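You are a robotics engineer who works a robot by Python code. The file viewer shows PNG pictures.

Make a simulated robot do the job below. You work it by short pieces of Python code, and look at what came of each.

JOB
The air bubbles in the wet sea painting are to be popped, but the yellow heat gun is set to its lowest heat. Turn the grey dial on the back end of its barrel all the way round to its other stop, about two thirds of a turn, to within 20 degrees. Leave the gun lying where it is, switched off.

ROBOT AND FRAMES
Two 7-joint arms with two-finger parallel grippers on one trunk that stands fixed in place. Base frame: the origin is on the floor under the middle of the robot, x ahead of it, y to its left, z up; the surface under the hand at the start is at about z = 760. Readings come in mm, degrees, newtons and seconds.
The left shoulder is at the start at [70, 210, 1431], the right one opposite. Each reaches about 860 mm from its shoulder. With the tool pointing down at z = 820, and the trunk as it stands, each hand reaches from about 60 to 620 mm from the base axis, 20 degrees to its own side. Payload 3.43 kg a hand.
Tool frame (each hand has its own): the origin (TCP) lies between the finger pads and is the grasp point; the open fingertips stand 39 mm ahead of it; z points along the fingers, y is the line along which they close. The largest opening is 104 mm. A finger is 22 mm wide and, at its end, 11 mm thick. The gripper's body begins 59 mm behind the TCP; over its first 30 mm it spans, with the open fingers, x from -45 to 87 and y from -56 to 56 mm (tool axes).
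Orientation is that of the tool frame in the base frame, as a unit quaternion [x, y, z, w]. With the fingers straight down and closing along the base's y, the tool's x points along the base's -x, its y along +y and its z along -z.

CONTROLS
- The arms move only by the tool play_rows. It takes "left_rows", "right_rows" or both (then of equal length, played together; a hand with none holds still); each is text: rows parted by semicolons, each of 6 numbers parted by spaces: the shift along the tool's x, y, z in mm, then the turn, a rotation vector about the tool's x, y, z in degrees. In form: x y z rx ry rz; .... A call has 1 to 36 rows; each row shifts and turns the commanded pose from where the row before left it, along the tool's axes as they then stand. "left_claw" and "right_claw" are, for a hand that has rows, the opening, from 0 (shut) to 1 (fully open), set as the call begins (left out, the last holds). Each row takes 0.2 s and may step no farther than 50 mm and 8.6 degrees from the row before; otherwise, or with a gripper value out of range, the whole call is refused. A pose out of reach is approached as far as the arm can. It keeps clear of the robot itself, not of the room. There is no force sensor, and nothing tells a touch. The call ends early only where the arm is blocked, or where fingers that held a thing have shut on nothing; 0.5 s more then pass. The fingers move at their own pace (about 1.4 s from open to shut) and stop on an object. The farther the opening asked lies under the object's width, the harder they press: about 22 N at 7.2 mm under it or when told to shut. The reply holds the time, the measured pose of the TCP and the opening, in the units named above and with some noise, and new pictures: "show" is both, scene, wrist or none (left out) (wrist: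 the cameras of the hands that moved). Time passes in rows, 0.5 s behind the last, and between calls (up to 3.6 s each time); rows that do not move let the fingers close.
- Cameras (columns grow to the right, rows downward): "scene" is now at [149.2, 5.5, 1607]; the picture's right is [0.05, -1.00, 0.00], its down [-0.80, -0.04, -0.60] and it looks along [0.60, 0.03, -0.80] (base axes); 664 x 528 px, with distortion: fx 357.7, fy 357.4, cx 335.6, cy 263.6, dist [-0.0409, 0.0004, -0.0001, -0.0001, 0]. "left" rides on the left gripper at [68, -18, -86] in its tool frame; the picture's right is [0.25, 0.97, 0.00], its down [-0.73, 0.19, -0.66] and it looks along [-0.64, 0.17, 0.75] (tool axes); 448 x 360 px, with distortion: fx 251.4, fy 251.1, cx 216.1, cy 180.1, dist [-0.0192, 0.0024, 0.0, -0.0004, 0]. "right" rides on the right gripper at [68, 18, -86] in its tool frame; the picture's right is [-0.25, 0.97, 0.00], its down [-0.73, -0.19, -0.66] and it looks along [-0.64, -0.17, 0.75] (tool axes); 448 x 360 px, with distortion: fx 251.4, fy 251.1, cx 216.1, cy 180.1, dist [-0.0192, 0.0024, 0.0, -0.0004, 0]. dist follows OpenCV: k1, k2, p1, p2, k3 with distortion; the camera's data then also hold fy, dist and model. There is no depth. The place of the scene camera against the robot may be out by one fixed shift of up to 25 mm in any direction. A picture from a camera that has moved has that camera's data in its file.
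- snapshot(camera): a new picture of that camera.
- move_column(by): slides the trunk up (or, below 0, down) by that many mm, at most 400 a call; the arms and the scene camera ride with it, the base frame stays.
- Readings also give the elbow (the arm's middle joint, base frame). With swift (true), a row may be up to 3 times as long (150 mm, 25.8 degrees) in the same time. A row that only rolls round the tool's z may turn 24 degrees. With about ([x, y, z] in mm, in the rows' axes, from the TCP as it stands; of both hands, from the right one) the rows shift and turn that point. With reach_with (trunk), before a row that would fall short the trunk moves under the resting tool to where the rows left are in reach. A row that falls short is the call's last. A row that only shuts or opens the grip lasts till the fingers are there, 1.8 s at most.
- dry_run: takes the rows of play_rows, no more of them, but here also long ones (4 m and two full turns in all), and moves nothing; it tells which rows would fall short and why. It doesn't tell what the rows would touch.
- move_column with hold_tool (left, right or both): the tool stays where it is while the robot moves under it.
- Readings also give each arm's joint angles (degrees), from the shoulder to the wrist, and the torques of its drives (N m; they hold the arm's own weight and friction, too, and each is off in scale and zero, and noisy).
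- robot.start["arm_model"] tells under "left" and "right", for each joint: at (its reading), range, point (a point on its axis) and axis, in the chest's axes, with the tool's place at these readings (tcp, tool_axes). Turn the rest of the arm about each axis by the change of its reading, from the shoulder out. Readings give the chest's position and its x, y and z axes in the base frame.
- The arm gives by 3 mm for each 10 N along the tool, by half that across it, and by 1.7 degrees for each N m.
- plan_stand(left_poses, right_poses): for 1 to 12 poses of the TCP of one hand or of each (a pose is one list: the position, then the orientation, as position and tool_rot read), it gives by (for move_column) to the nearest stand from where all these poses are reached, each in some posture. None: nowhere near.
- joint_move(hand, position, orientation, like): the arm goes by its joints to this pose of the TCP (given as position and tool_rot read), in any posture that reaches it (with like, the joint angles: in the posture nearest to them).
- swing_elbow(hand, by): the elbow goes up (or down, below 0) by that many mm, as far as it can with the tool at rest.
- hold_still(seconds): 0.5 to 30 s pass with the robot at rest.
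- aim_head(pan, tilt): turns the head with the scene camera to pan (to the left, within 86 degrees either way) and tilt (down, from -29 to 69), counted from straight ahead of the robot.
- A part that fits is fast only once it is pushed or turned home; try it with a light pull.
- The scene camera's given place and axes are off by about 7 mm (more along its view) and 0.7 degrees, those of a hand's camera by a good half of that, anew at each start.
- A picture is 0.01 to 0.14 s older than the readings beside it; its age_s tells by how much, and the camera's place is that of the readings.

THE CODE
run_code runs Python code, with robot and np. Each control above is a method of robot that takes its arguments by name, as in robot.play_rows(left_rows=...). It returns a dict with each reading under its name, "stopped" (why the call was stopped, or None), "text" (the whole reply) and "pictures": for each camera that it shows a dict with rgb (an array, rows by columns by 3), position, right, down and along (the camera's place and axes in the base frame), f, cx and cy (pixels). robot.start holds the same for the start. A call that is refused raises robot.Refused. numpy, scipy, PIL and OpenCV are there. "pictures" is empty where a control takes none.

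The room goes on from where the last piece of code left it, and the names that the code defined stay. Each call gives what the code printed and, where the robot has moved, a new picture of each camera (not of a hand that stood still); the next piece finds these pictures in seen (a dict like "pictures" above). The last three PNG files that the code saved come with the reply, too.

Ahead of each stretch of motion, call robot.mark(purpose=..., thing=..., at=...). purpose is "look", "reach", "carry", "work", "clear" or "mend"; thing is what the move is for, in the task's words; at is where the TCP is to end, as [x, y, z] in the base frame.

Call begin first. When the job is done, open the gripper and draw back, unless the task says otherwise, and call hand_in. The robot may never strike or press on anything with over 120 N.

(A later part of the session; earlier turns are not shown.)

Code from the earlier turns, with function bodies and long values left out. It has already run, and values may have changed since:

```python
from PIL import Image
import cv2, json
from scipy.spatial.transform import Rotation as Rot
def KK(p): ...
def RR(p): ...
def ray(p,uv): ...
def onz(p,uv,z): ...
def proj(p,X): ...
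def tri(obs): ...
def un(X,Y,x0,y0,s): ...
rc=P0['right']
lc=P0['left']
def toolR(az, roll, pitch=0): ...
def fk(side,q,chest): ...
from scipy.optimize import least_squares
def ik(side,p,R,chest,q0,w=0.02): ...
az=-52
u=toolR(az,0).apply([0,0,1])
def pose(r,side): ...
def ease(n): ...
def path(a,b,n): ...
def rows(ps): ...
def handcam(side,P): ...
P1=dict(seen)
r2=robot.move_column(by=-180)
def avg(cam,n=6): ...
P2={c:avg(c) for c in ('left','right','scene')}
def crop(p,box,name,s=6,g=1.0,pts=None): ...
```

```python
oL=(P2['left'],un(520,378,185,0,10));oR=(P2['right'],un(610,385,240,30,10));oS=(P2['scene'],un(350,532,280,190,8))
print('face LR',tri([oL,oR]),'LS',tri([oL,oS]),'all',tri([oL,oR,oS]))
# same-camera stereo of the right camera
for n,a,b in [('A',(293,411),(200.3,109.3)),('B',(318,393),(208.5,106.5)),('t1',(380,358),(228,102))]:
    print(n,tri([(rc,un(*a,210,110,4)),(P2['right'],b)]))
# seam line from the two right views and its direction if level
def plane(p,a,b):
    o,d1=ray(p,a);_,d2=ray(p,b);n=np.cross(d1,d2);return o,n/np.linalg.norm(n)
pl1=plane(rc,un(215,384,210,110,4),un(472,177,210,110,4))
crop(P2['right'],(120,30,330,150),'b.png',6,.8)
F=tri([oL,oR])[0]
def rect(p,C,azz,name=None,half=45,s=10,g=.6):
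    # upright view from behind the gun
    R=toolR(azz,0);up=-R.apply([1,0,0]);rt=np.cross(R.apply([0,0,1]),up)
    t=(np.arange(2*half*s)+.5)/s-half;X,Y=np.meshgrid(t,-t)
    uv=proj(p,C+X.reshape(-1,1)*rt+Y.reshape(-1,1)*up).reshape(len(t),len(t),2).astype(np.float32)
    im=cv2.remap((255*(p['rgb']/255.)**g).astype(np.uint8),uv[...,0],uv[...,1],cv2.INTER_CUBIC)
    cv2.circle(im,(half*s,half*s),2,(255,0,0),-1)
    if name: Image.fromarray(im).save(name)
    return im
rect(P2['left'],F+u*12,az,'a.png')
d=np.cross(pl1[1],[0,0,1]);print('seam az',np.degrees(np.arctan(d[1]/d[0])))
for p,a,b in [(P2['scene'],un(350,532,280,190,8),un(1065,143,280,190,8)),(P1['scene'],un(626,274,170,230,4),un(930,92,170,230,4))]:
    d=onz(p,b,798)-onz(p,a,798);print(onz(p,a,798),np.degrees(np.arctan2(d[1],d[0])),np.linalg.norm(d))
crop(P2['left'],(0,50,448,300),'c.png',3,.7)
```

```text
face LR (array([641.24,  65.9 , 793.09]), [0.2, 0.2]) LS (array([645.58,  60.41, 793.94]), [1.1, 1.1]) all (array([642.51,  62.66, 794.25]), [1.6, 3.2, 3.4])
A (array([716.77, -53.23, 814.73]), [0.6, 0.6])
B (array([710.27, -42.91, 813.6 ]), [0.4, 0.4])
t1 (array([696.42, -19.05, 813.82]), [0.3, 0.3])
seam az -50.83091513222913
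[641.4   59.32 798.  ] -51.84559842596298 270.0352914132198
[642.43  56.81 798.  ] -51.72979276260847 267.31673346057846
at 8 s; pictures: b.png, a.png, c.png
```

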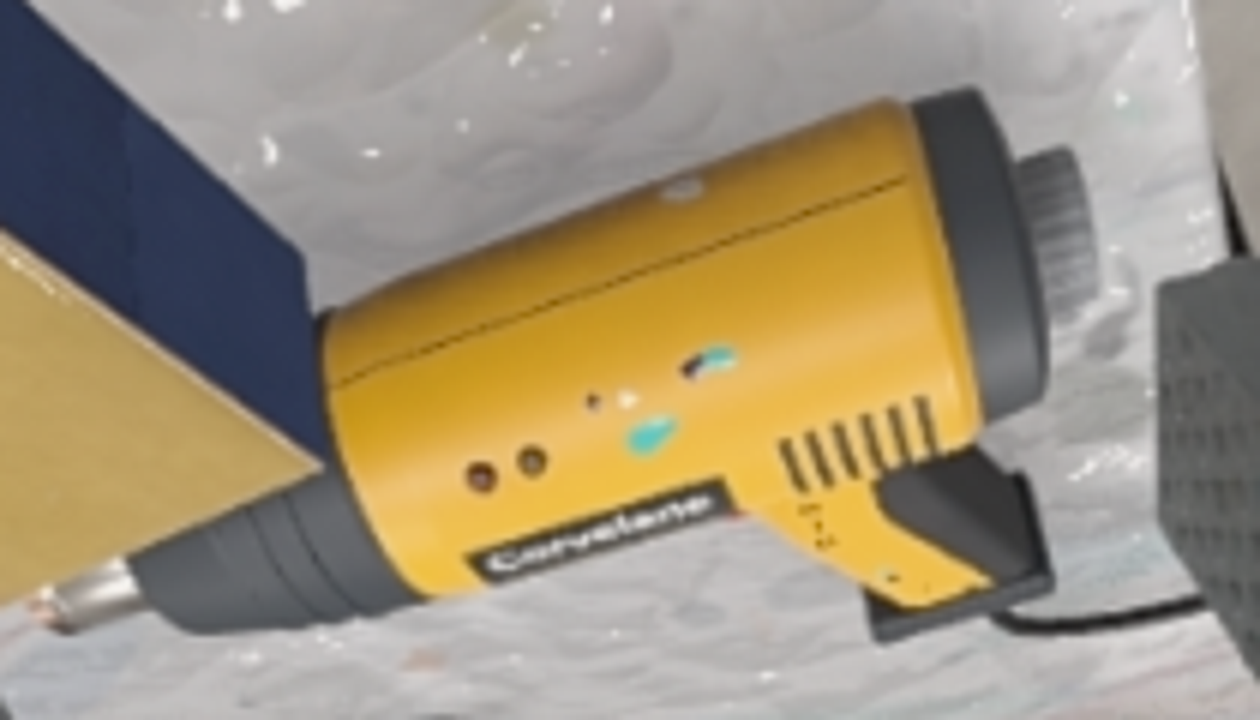

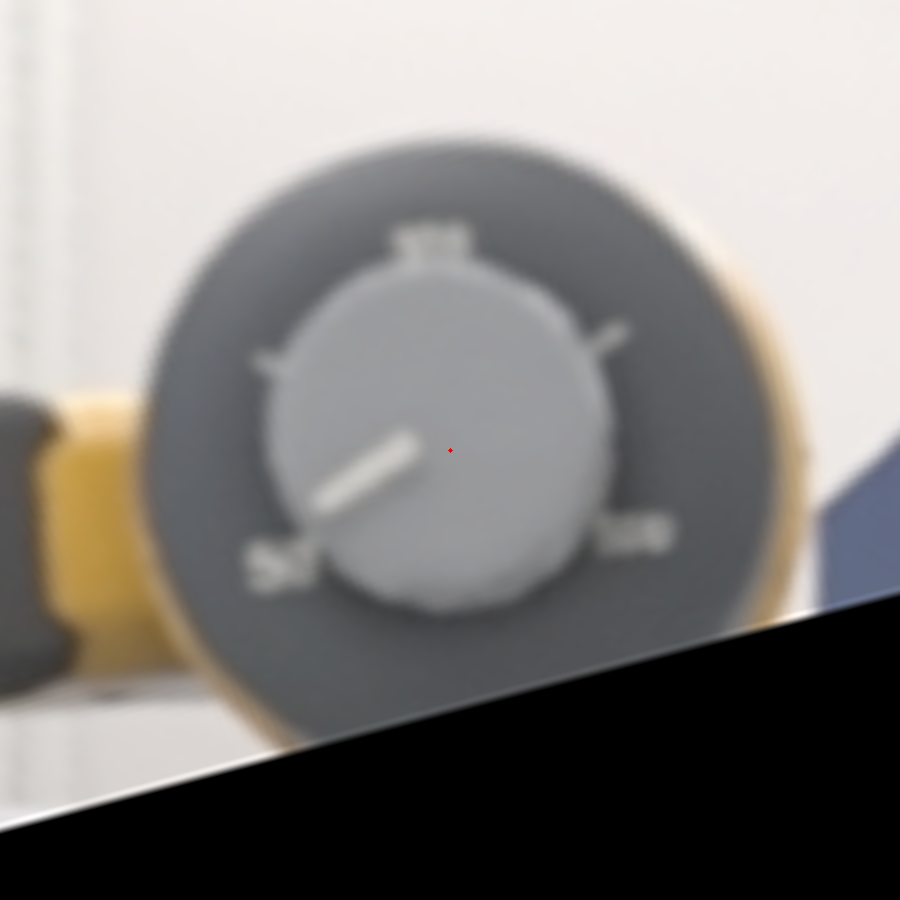

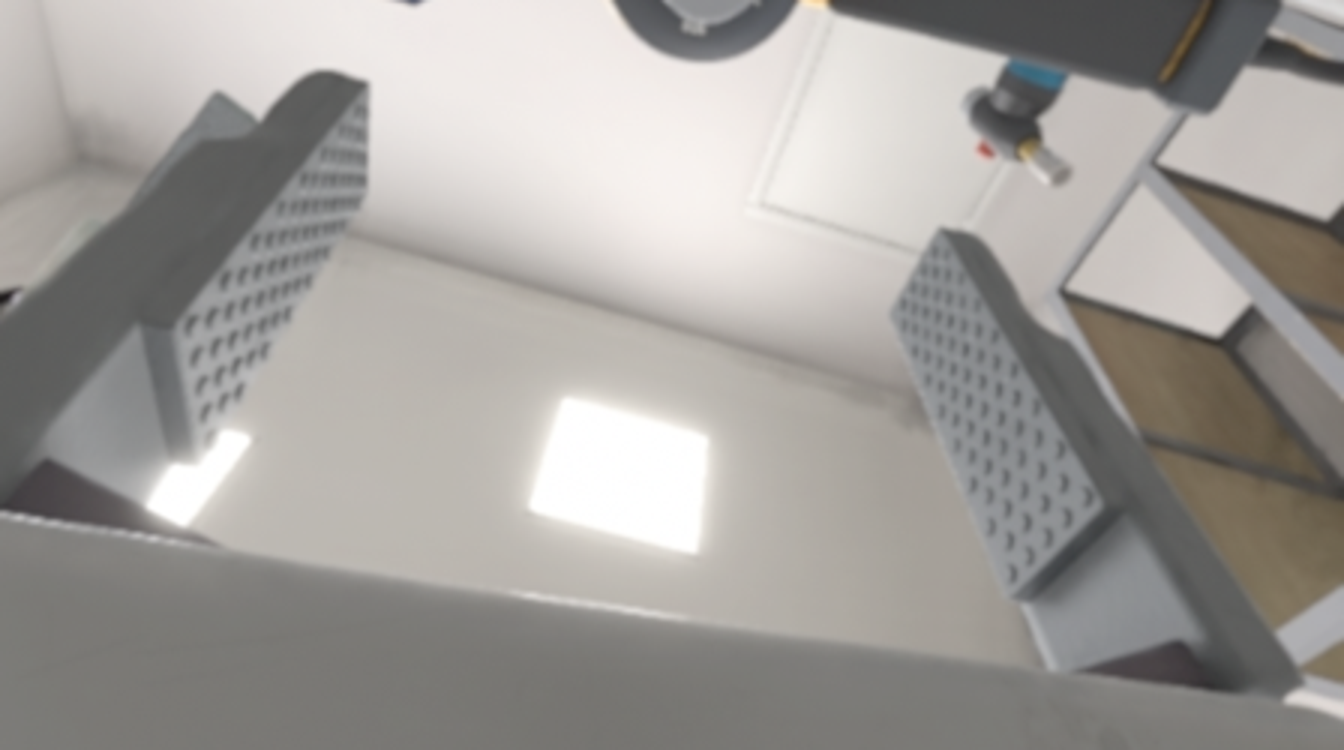

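```python
TP,TR=pose(r2,'left')
def tray(p,uv,T):
    o,d=ray(p,uv);return T[1].inv().apply(o-T[0]),T[1].inv().apply(d)
def ton(p,uv,T,k,v):
    o,d=tray(p,uv,T);return o+d*(v-o[k])/d[k]
for n,a,y in [('tipnear',(367,83),-52),('tipfar',(367,185),-52),('padend',(175,327),-52),('padendfar',(197,460),-52),('tipnear',(942,230),52),('tipfar',(890,315),52),('padend',(1108,510),52),('padendfar',(1015,595),52)]:
    print(n,ton(P2['left'],un(*a,0,50,3),(TP,TR),1,y))
for n,a in [('otip',(325,70)),('o2',(295,85)),('neck',(255,130)),('bump',(200,140)),('b2',(120,215)),('b3',(0,320)),('otip',(975,235)),('neck',(1025,315)),('bump',(1065,340)),('base',(1297,680))]:
    print(n,[ton(P2['left'],un(*a,0,50,3),(TP,TR),0,x) for x in (8,11,13)])
# table top height from table marks
for n,obs in [('spot',[(P2['scene'],un(225,438,280,190,8)),(lc,un(443,265,0,120,4)),(P2['right'],un(660,470,240,30,10))]),('spot2',[(P2['scene'],un(108,392,280,190,8)),(lc,un(535,312,0,120,4)),(P2['right'],un(642,570,240,30,10))])]:
    print(n,tri(obs),tri(obs[1:]))
e1=onz(P2['right'],un(790,0,240,30,10),760);e2=onz(P2['right'],un(848,420,240,30,10),760);print(e1,e2)
nn=np.cross(e2-e1,[0,0,1]);nn/=np.linalg.norm(nn);print('face inside the edge',(F-e1)@nn)
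crop(P2['left'],(280,0,448,100),'a.png',6,.8)
crop(P2['right'],(370,20,448,100),'b.png',10,.8)
crop(P2['scene'],(190,240,320,360),'c.png',8,.8)
```

```text
tipnear [ 15.77 -52.    36.6 ]
tipfar [ -2.98 -52.    37.99]
padend [ 15.08 -52.   -28.01]
padendfar [ -3.25 -52.   -28.51]
tipnear [13.74 52.   40.78]
tipfar [-7.21 52.   41.77]
padend [ 13.88  52.   -27.3 ]
padendfar [ -5.56  52.   -26.61]
otip [array([  8.  , -64.73,  56.13]), array([ 11.  , -62.43,  48.97]), array([ 13. , -60.9,  44.2])]
o2 [array([  8.  , -66.81,  46.78]), array([ 11.  , -64.41,  40.09]), array([ 13.  , -62.81,  35.63])]
neck [array([  8.  , -66.13,  27.49]), array([ 11.  , -63.77,  21.78]), array([ 13.  , -62.19,  17.97])]
bump [array([  8.  , -71.23,  20.66]), array([ 11.  , -68.61,  15.29]), array([ 13.  , -66.86,  11.71])]
b2 [array([  8.  , -70.97,  -1.95]), array([ 11.  , -68.36,  -6.18]), array([ 13.  , -66.62,  -8.99])]
b3 [array([  8.  , -71.39, -24.17]), array([ 11.  , -68.76, -27.28]), array([ 13.  , -67.01, -29.35])]
otip [array([ 8.  , 68.03, 56.09]), array([11.  , 63.62, 48.93]), array([13.  , 60.68, 44.16])]
neck [array([ 8.  , 67.51, 26.68]), array([11.  , 63.13, 21.01]), array([13.  , 60.2 , 17.22])]
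bump [array([ 8.  , 73.29, 21.1 ]), array([11.  , 68.61, 15.71]), array([13.  , 65.49, 12.11])]
base [array([  8.  ,  73.56, -43.3 ]), array([ 11.  ,  68.87, -45.44]), array([ 13.  ,  65.74, -46.87])]
spot (array([686.47, 107.74, 771.27]), [10.1, 4.2, 6.6]) (array([683.07, 111.78, 769.53]), [1.5, 1.5])
spot2 (array([723.57, 142.75, 753.31]), [3.3, 2.6, 1.0]) (array([721.57, 142.91, 752.97]), [1.0, 1.0])
[609.26  78.74 760.  ] [675.74 145.56 760.  ]
face inside the edge 31.724159427798188
at 8 s; pictures: a.png, b.png, c.png
```

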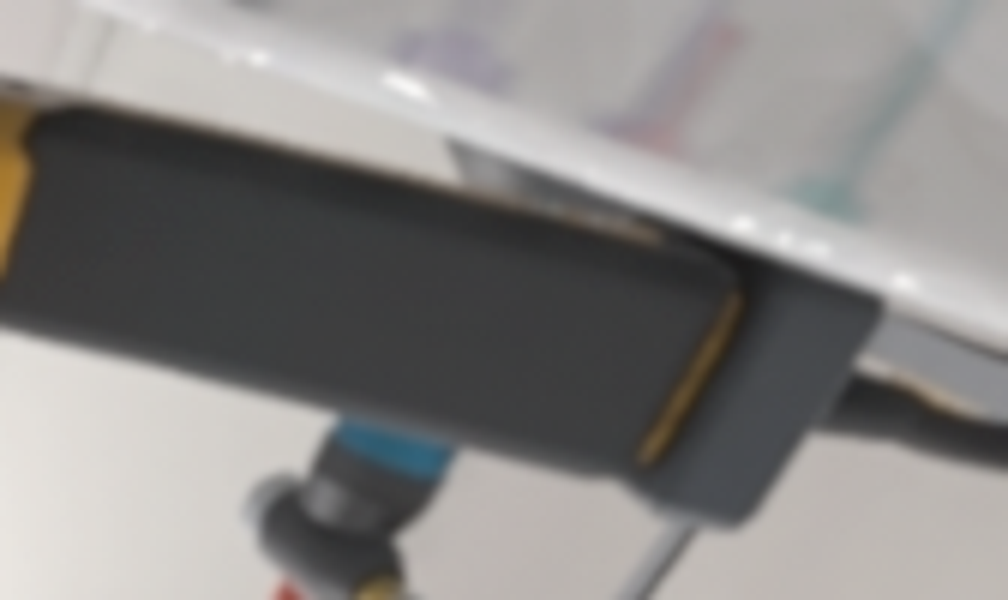

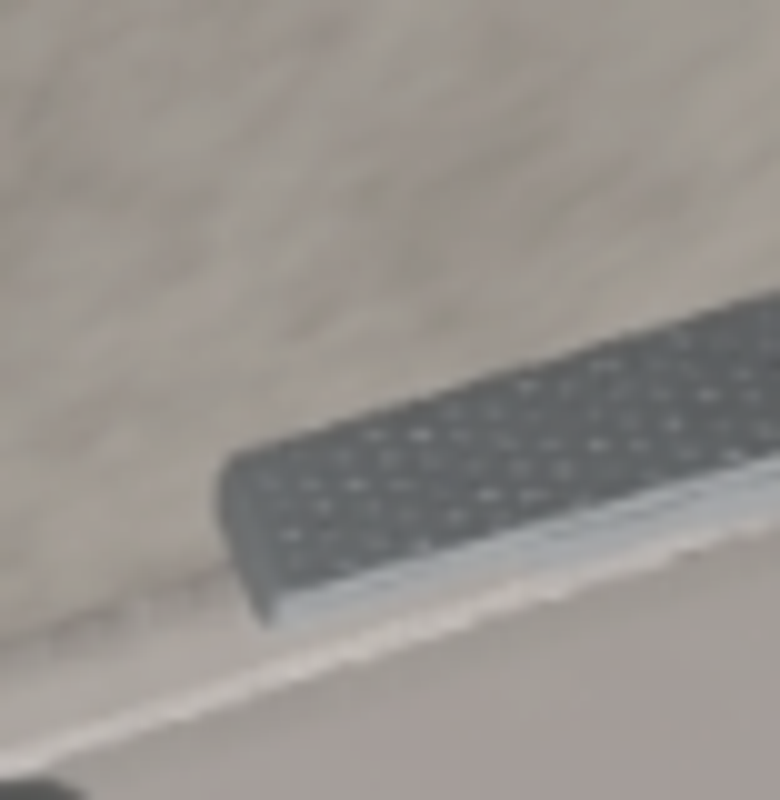

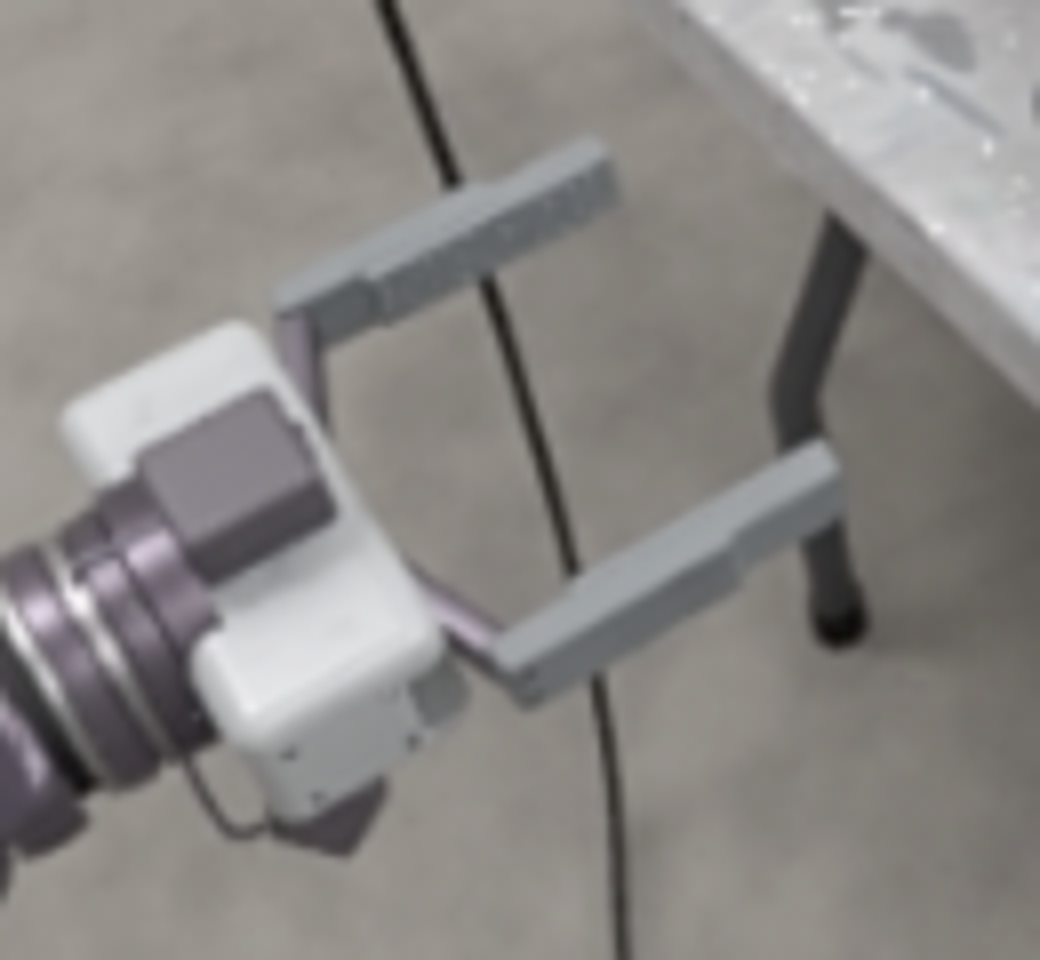

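```python
crop(P2['left'],(40,65,140,215),'a.png',7,.7)
crop(P2['left'],(285,115,385,265),'b.png',7,.7)
crop(P2['right'],(0,50,448,300),'c.png',3,.6)
az=-51.5;u=toolR(az,0).apply([0,0,1]);F=np.array([642,64,796.])
ch=np.array(r2['chest position'])
ps=path(pose(r2,'left'),(F-u*52,toolR(az,-30,2)),8)+[(F-u*52,toolR(az,r,2)) for r in range(-15,226,15)]
print(robot.dry_run(left_rows=rows(ps))['text'])
for q3 in (-10,-30,-50,-70,-90,-110):
    q,e=ik('left',F-u*52,toolR(az,0,2),ch,np.array([30,15,q3,45,-30,40,10.]),w=np.array([0,0,1,0,0,0,0])+.001)
    print(q,round(e,2),fk('left',q,ch)[2][3])
```

```text
max step 16.6 15.0
every row is in reach
[ 28.96  13.5  -10.    35.61 -55.66  27.32 -11.41] 0.0 [263.22 288.03 962.1 ]
[ 26.85  19.31 -30.    47.27 -34.14  35.16  10.28] 0.0 [246.33 313.39 959.2 ]
[ 28.87  24.28 -50.    52.18 -10.39  38.5   30.57] 0.0 [247.25 335.11 968.4 ]
[ 33.51  26.6  -70.    51.95  12.76  38.34  49.53] 0.0 [260.29 343.83 981.2 ]
[ 38.88  25.73 -90.    47.2   34.41  35.09  68.11] 0.0 [278.36 337.14 991.58]
[  42.89   21.64 -110.     37.11   53.84   28.23   87.44] 0.0 [293.49 314.79 994.26]
at 8 s; pictures: scene, a.png, b.png, c.png
```

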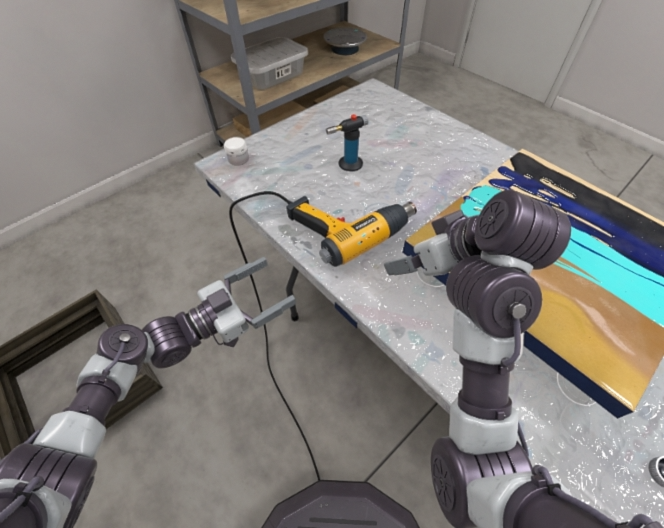

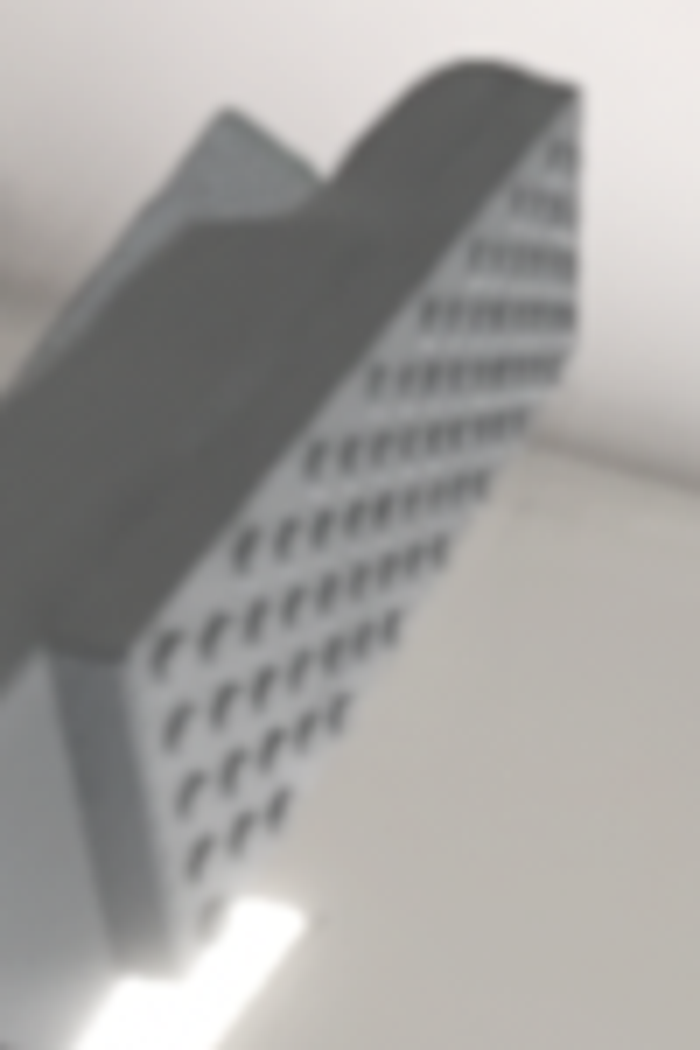

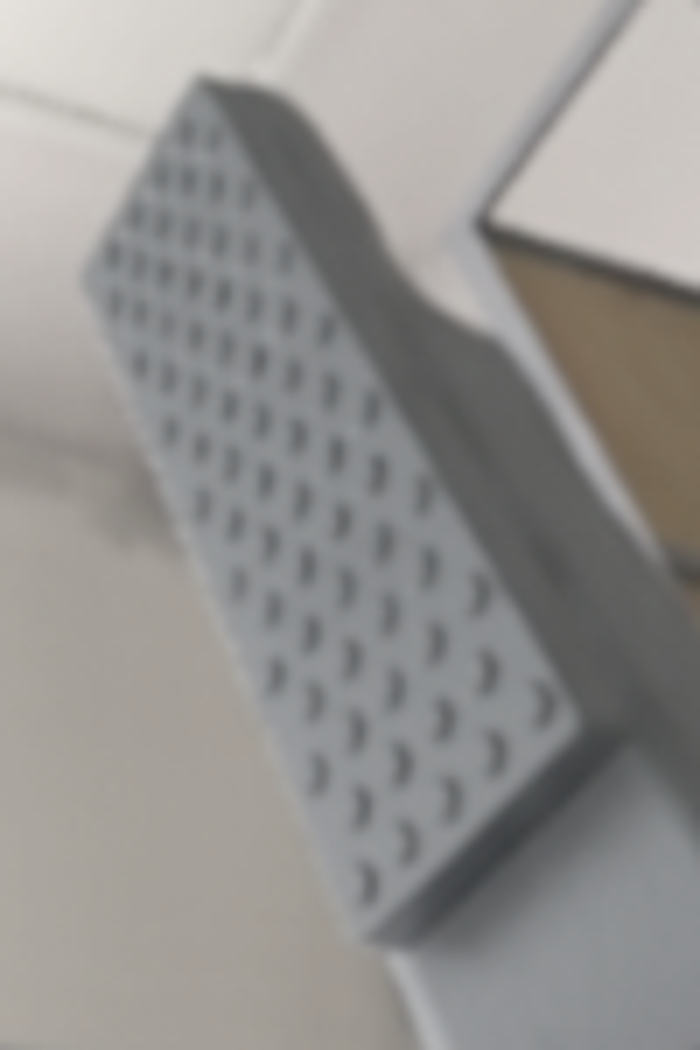

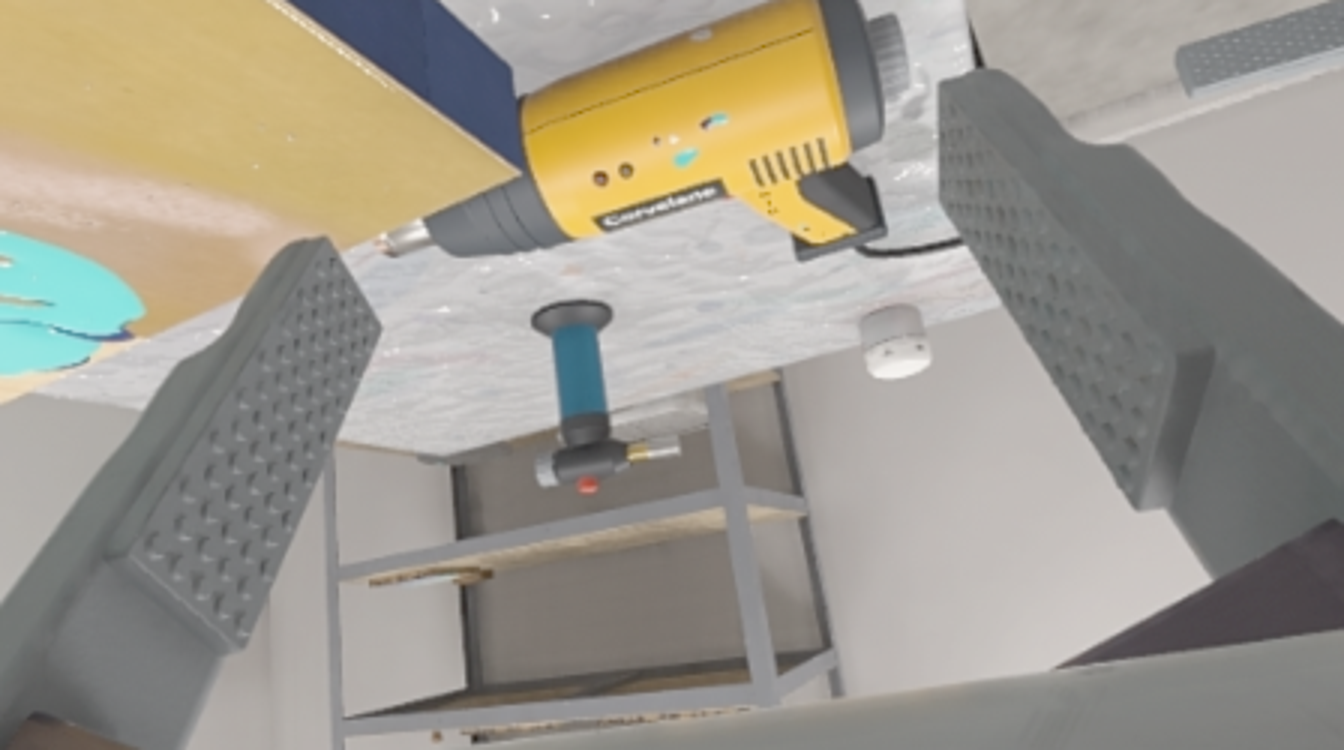

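```python
padL=[un(*a,40,65,7) for a in [(580,88),(578,338),(125,655),(185,982)]]+[un(*a,285,115,7) for a in [(202,76),(82,280),(580,720),(362,940)]]
padR=[un(*a,0,50,3) for a in [(328,237),(382,328),(130,553),(238,650),(940,83),(941,205),(1177,353),(1139,510)]]
def corr(p,T,c):
    q=dict(p);dR=T[1]*Rot.from_rotvec(np.radians(c[3:6]))*T[1].inv()
    q['position']=np.array(p['position'])+T[1].apply(c[:3])
    for k in ('right','down','along'): q[k]=dR.apply(p[k])
    return q
TL,TRr=pose(r2,'left'),pose(r2,'right')
def pads(w,h,zt,ze): return np.array([[x,y,z] for y in (-h,h) for z in (zt,ze) for x in (w,-w)])
def f(v):
    cl,cr,(w,h,zt,ze)=v[:6],v[6:12],v[12:]
    G=pads(w,h,zt,ze);o=[]
    for p,T,c,ob in ((P2['left'],TL,cl,padL),(P2['right'],TRr,cr,padR)):
        o+=list(((proj(corr(p,T,c),T[0]+T[1].apply(G))-ob)/.5).ravel())+list(c[:3]/3)+list(c[3:]/.4)
    return np.r_[o,(h-52)/.3,(zt-39)/.7]
r=least_squares(f,np.r_[np.zeros(12),10,52,39,-27]);print(r.x,r.fun)
cL,cR=r.x[:6],r.x[6:12]
pL,pR=corr(P2['left'],TL,cL),corr(P2['right'],TRr,cR)
print(tri([(pL,oL[1]),(pR,oR[1])]))
G=pads(*r.x[12:]);print(proj(pR,TL[0]+TL[1].apply(G[4:6])),un(230,457,370,20,10),un(275,600,370,20,10))
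# table edge: line seen by both hand cameras
a=plane(pL,un(80,0,280,0,6),un(1005,342,280,0,6));b=plane(pR,un(790,0,240,30,10),un(848,420,240,30,10))
d=np.cross(a[1],b[1]);d/=np.linalg.norm(d)
for c in ([620,90,760],[700,170,760]): print(np.linalg.solve(np.array([a[1],b[1],d]),[a[1]@a[0],b[1]@b[0],d@c]),d)
```

```text
[ -3.85   0.52  -2.39  -0.04  -0.03  -0.05  -8.63   0.98   6.52  -0.38
   0.3   -0.01  10.24  52.23  38.78 -29.11] [ 0.49 -0.66 -0.7   1.81  0.05 -0.39  0.3  -0.22 -0.71 -0.42  0.44 -1.28
  0.38  0.73 -0.52  0.44 -1.28  0.17 -0.8  -0.11 -0.08 -0.13 -0.25  0.51
  0.41  0.8  -1.58 -1.06  1.59 -0.08 -0.12  0.82  0.1  -1.6   0.26  1.78
 -0.12 -1.33 -2.88  0.33  2.17 -0.94  0.75 -0.04  0.78 -0.32]
(array([641.54,  67.09, 797.41]), [0.1, 0.1])
[[394.4   65.39]
 [399.88  78.75]] (392.55, 65.25) (397.05, 79.55)
[619.71  90.29 759.58] [0.7  0.71 0.01]
[699.34 170.65 760.74] [0.7  0.71 0.01]
at 8 s; pictures: none, as the robot has not moved
```

```python
F=np.array([641.5,67.0,797.5])
L2=(F-u*86,toolR(az,-30,0.5))
robot.mark(purpose='reach',thing='grey dial on the heat gun',at=[float(v) for v in L2[0]])
r3=robot.play_rows(left_rows=rows(path(pose(r2,'left'),L2,8)),left_claw=46/104)
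print(L2[0],L2[1].as_quat());print(r3['text'])
P3={c:avg(c) for c in ('left','right','scene')}
crop(P3['left'],(140,10,320,170),'a.png',6,.6)
crop(P3['right'],(250,10,400,110),'b.png',8,.7)
crop(P3['scene'],(250,200,390,330),'c.png',7,.8)
```

```text
max step 11.1 4.7
[587.96 134.3  797.5 ] [ 0.13  0.7  -0.46  0.53]
time: 10.4
left_position: [588.2, 134.1, 797.4]
left_tool_rot: [0.134, 0.695, -0.462, 0.535]
left_gripper_width: 45.9
left_joint angles: [23.4, 18.1, -12.1, 44.9, -53.6, 31.5, 24.3]
left_joint torques: [11.35, 2.99, 3.75, 5.84, -0.13, 1.41, 0.02]
left_elbow: [231.1, 311.8, 951.8]
right_position: [523.1, -115.4, 970.4]
right_tool_rot: [-0.249, 0.923, 0.075, 0.284]
right_gripper_width: 103.9
right_joint angles: [18.8, -8.2, -6.1, 122.1, 19.8, -110.9, -40.1]
right_joint torques: [11.77, -2.36, -1.26, 3.62, -0.35, 0.56, -0.22]
right_elbow: [212.9, -156.9, 928.2]
left joints allow a turn about the tool's z of: [320.0, -180.0]
trunk travel left (down, up): [-745.0, 195.0]
chest position: [4.0, 0.2, 1250.3]
chest axes: [[1.0, 0.0, -0.0034], [0.0, 1.0, -0.0007], [0.0034, 0.0007, 1.0]]
head pan, tilt: [3.0, 52.8]
at 10 s; pictures: scene, left, a.png, b.png, c.png
```

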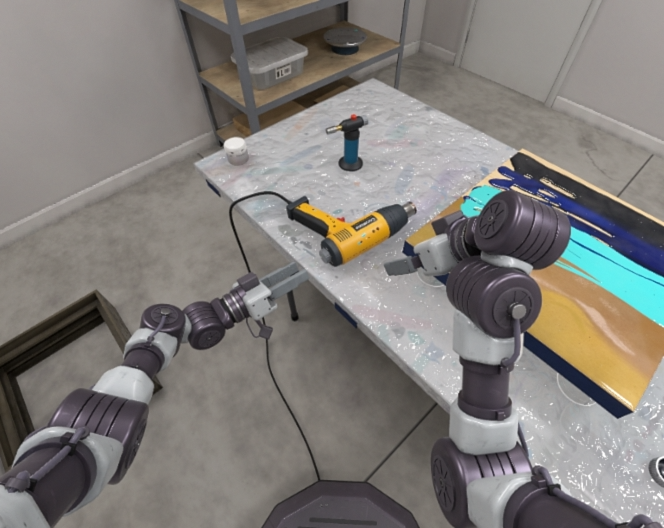

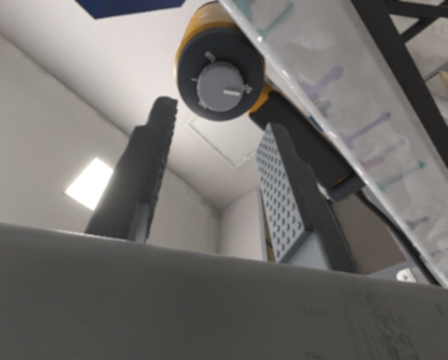

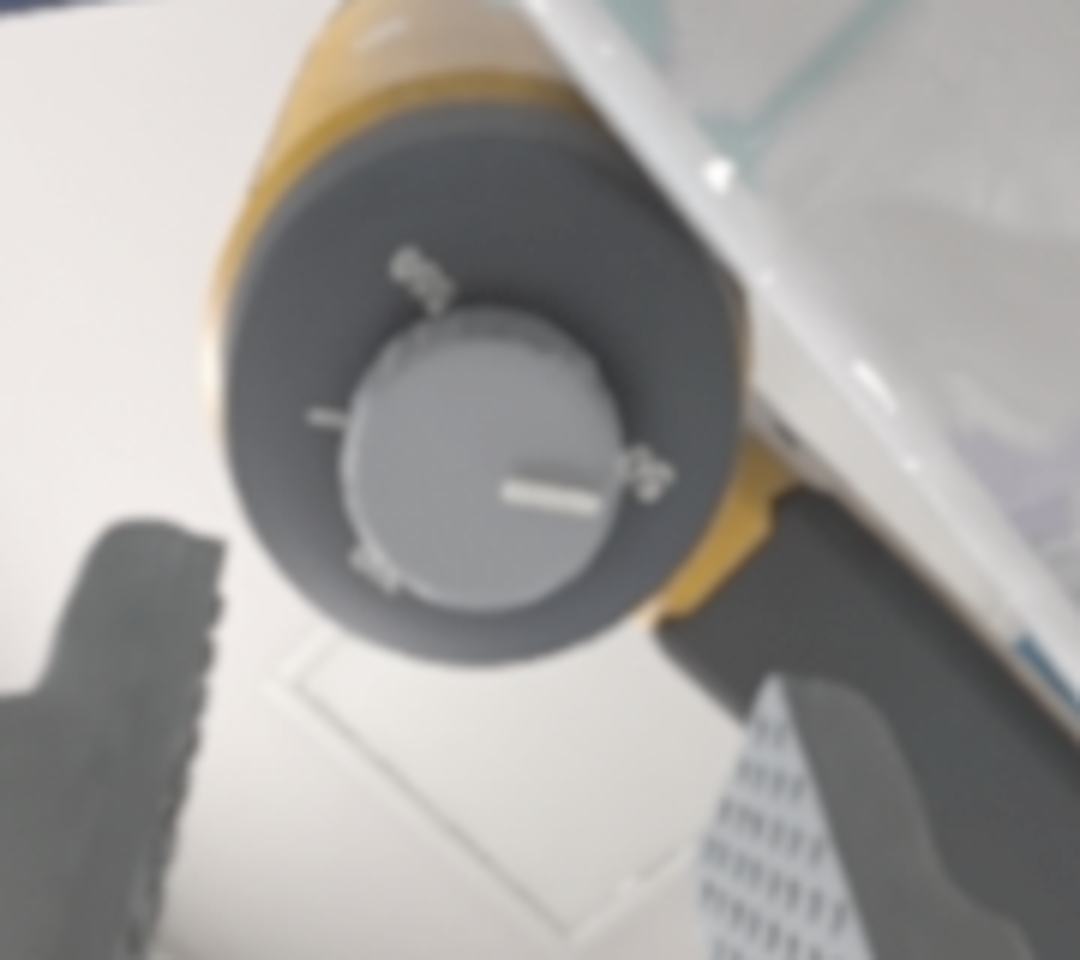

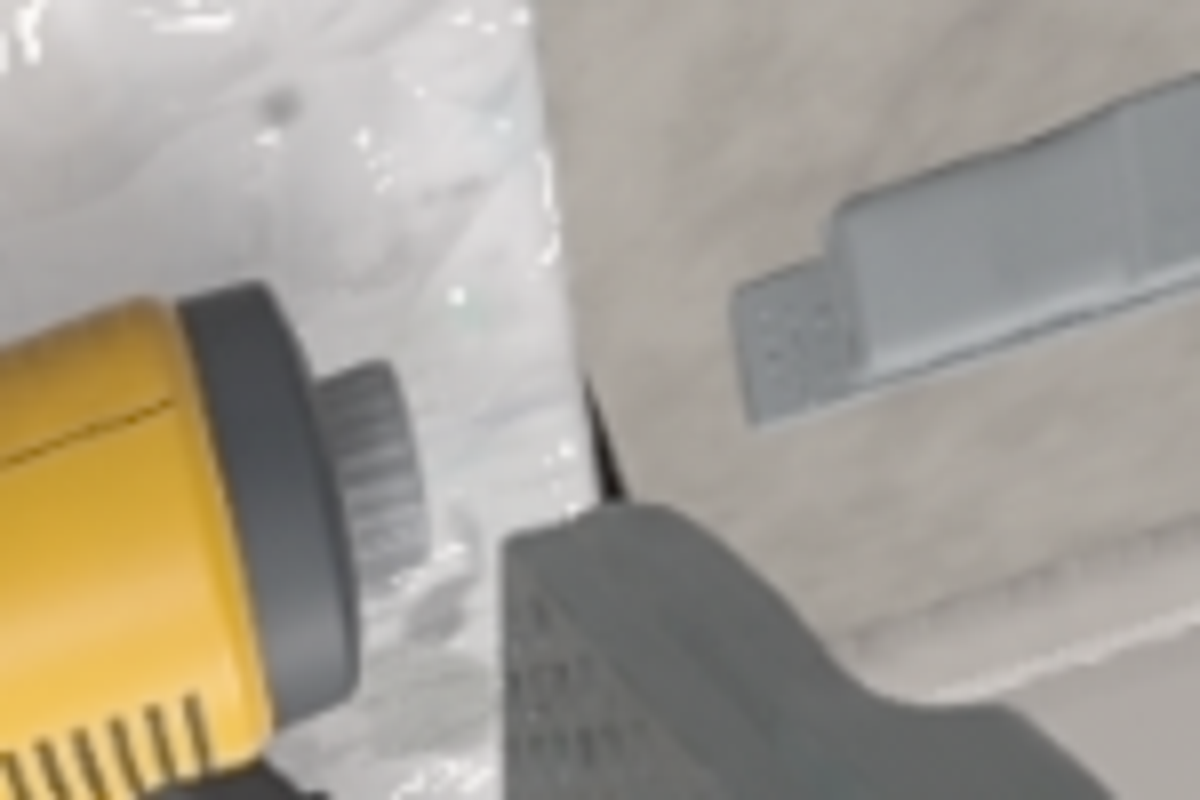

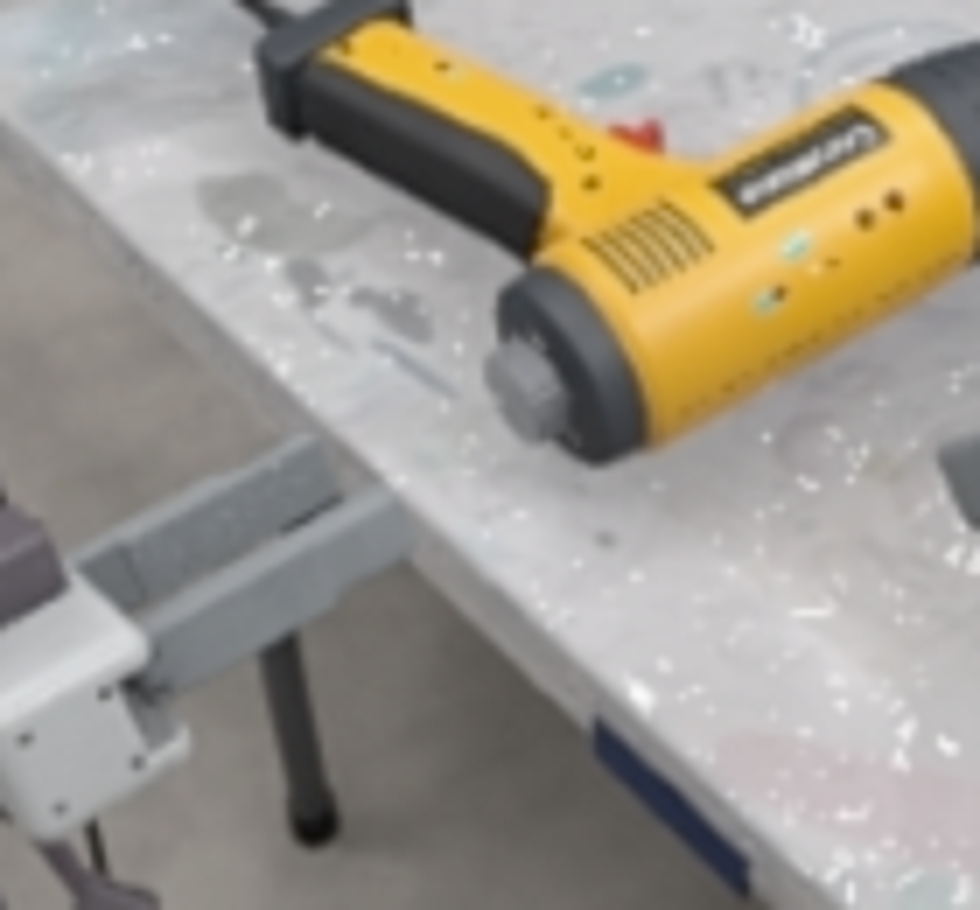

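```python
T3,T3r=pose(r3,'left'),pose(r3,'right')
print('cam in tool',T3[1].inv().apply(P3['left']['position']-T3[0]),TL[1].inv().apply(P2['left']['position']-TL[0]))
qL_,qR_=corr(P3['left'],T3,cL),corr(P3['right'],T3r,cR)
tt=lambda X,T=T3:T[1].inv().apply(X-T[0])
fa=un(480,480,140,10,6)
X,e=tri([(qL_,fa),(qR_,un(410,468,250,10,8))]);print('face',X,e,tt(X))
X,e=tri([(qL_,fa),(pL,oL[1])]);print('face, left only',X,e,tt(X))
for n,a,b in [('+y near',(776,674),(740,290)),('+y far',(697,858),(757,420)),('-y near',(224,542),(827,222))]:
    X,e=tri([(qL_,un(*a,140,10,6)),(qR_,un(*b,250,10,8))]);print(n,tt(X),e,ton(qL_,un(*a,140,10,6),T3,0,10.2 if 'near' in n else -10.2),ton(qR_,un(*b,250,10,8),T3,1,23 if '+' in n else -23))
def circ(C,ax,r,n=48):
    a=np.cross(ax,[0,0,1]);a/=np.linalg.norm(a);b=np.cross(ax,a);t=np.linspace(0,2*np.pi,n,endpoint=False)
    return C+r*(np.outer(np.cos(t),a)+np.outer(np.sin(t),b))
F3=tri([(qL_,fa),(qR_,un(410,468,250,10,8))])[0]
M=np.vstack([circ(F3+u*s,u,r) for s,r in [(1,16.5),(13,17),(17,31),(29,32),(36,35.5),(150,33)]])
crop(P3['left'],(160,0,300,140),'a.png',7,.6,proj(qL_,M))
crop(P3['right'],(160,30,330,140),'b.png',7,.7,proj(qR_,M))
crop(P2['left'],(185,0,295,80),'c.png',9,.6,proj(pL,M))
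```

```text
cam in tool [ 68.14 -17.97 -86.15] [ 67.39 -19.3  -85.65]
face [642.53  68.02 796.1 ] [0.3, 0.3] [ 0.17  2.08 85.53]
face, left only [638.95  70.36 796.05] [0.9, 0.9] [ 0.9   0.94 81.48]
+y near [11.67 24.74 28.97] [0.6, 0.6] [10.2  25.47 30.76] [12.02 23.   29.64]
+y far [-8.39 25.21 29.65] [0.7, 0.7] [-10.2   25.86  31.24] [-7.92 23.   30.55]
-y near [ 11.31 -22.92  28.53] [0.4, 0.4] [ 10.2  -22.99  29.94] [ 11.69 -23.    28.73]
at 10 s; pictures: a.png, b.png, c.png
```

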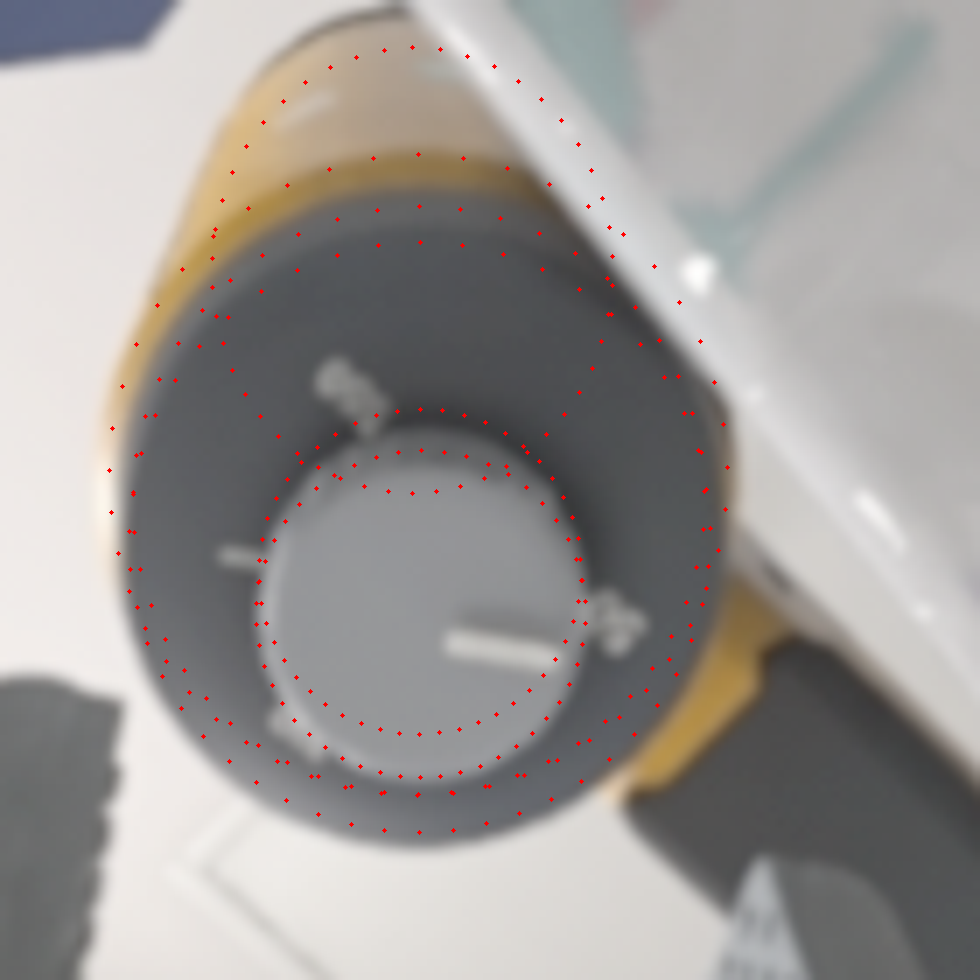

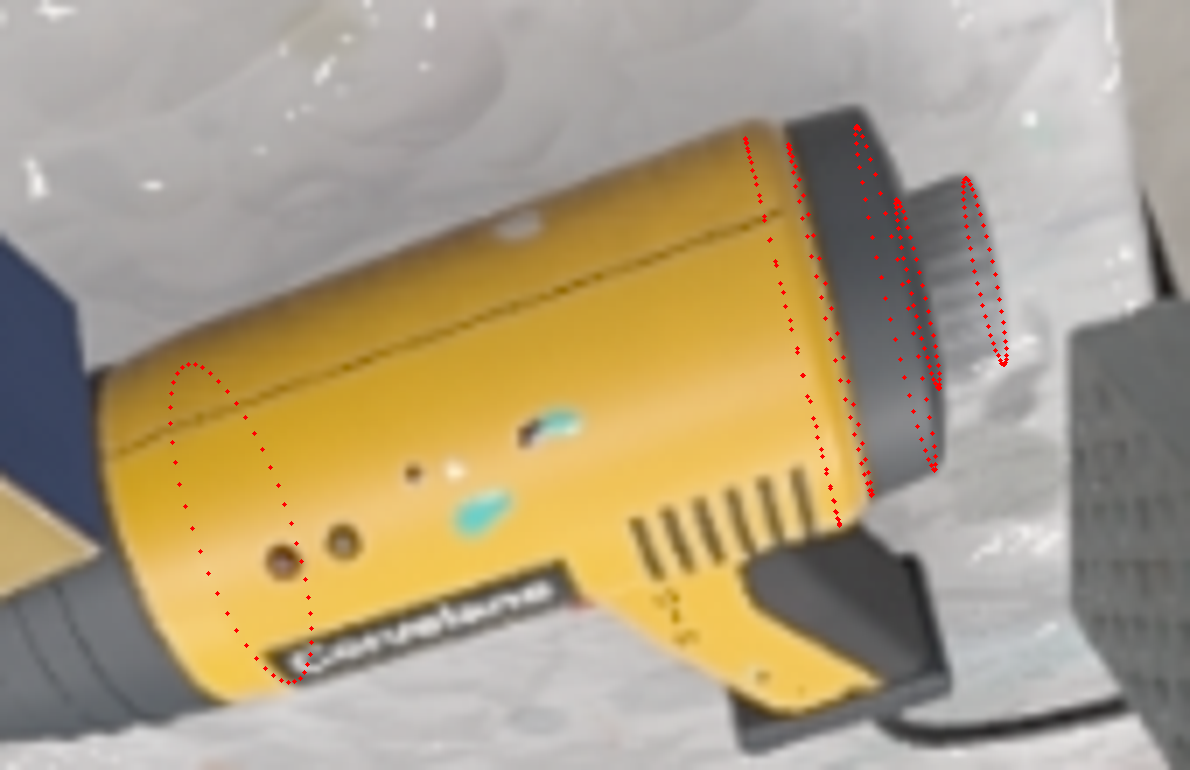

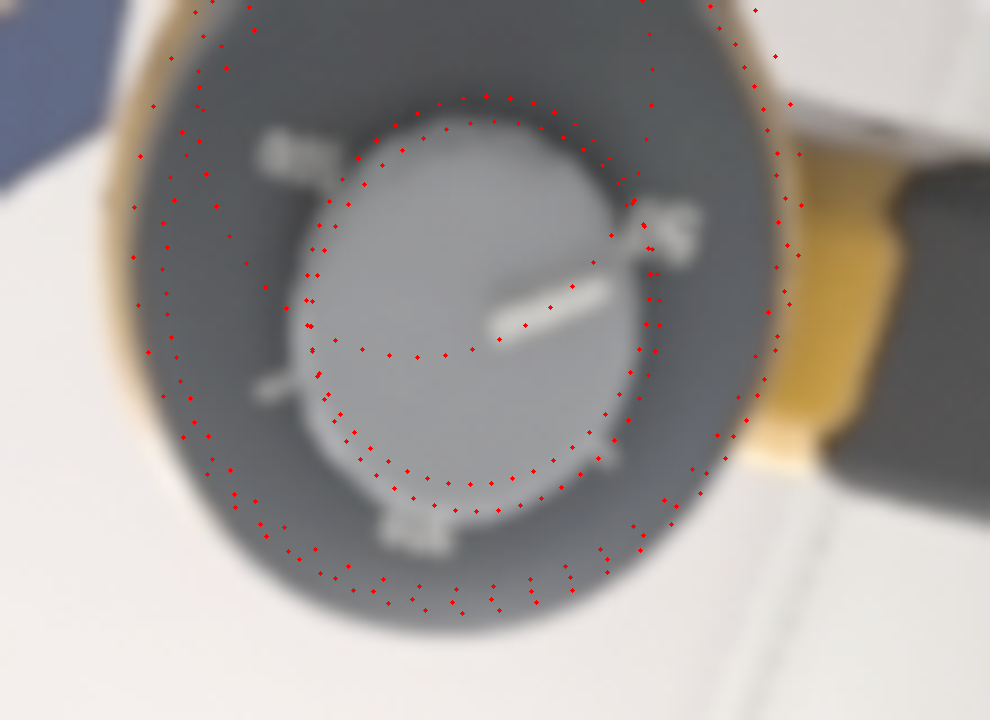

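```python
F=np.array([642.4,67.8,796.6])
L3=(F-u*17,toolR(az,-30,0.3))
robot.mark(purpose='reach',thing='grey dial on the heat gun',at=[float(v) for v in L3[0]])
r4=robot.play_rows(left_rows=rows(path(L2,L3,8)),left_claw=42/104)
print(L3[0],L3[1].as_quat());print(r4['text'])
def look(r):
    P={c:avg(c,4) for c in ('left','right','scene')}
    crop(P['left'],(130,40,330,220),'a.png',5,.6)
    crop(P['right'],(240,20,360,140),'b.png',8,.7)
    crop(P['scene'],(260,180,430,310),'c.png',6,.8)
    P['L']=corr(P['left'],pose(r,'left'),cL);P['R']=corr(P['right'],pose(r,'right'),cR)
    return P
P4=look(r4)
```

```text
max step 10.8 0.0
[631.82  81.1  796.6 ] [ 0.13  0.7  -0.46  0.53]
time: 12.4
left_position: [632.6, 80.2, 796.3]
left_tool_rot: [0.131, 0.695, -0.461, 0.535]
left_gripper_width: 41.9
left_joint angles: [34.3, 11.9, -22.3, 28.5, -47.0, 37.7, 23.7]
left_joint torques: [13.26, 0.59, 3.43, 5.66, -0.06, 1.27, 0.07]
left_elbow: [292.6, 272.2, 977.7]
right_position: [522.9, -115.6, 970.4]
right_tool_rot: [-0.249, 0.923, 0.075, 0.284]
right_gripper_width: 103.9
right_joint angles: [18.8, -8.2, -6.2, 122.1, 19.8, -110.9, -40.0]
right_joint torques: [11.62, -2.77, -1.14, 3.53, -0.31, 0.52, -0.12]
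right_elbow: [211.5, -153.2, 929.8]
left joints allow a turn about the tool's z of: [290.0, -150.0]
trunk travel left (down, up): [-745.0, 195.0]
chest position: [4.0, -0.0, 1250.4]
chest axes: [[1.0, 0.0001, -0.0035], [-0.0001, 1.0, -0.0006], [0.0035, 0.0006, 1.0]]
head pan, tilt: [3.0, 52.8]
at 12 s; pictures: scene, left, a.png, b.png, c.png
```

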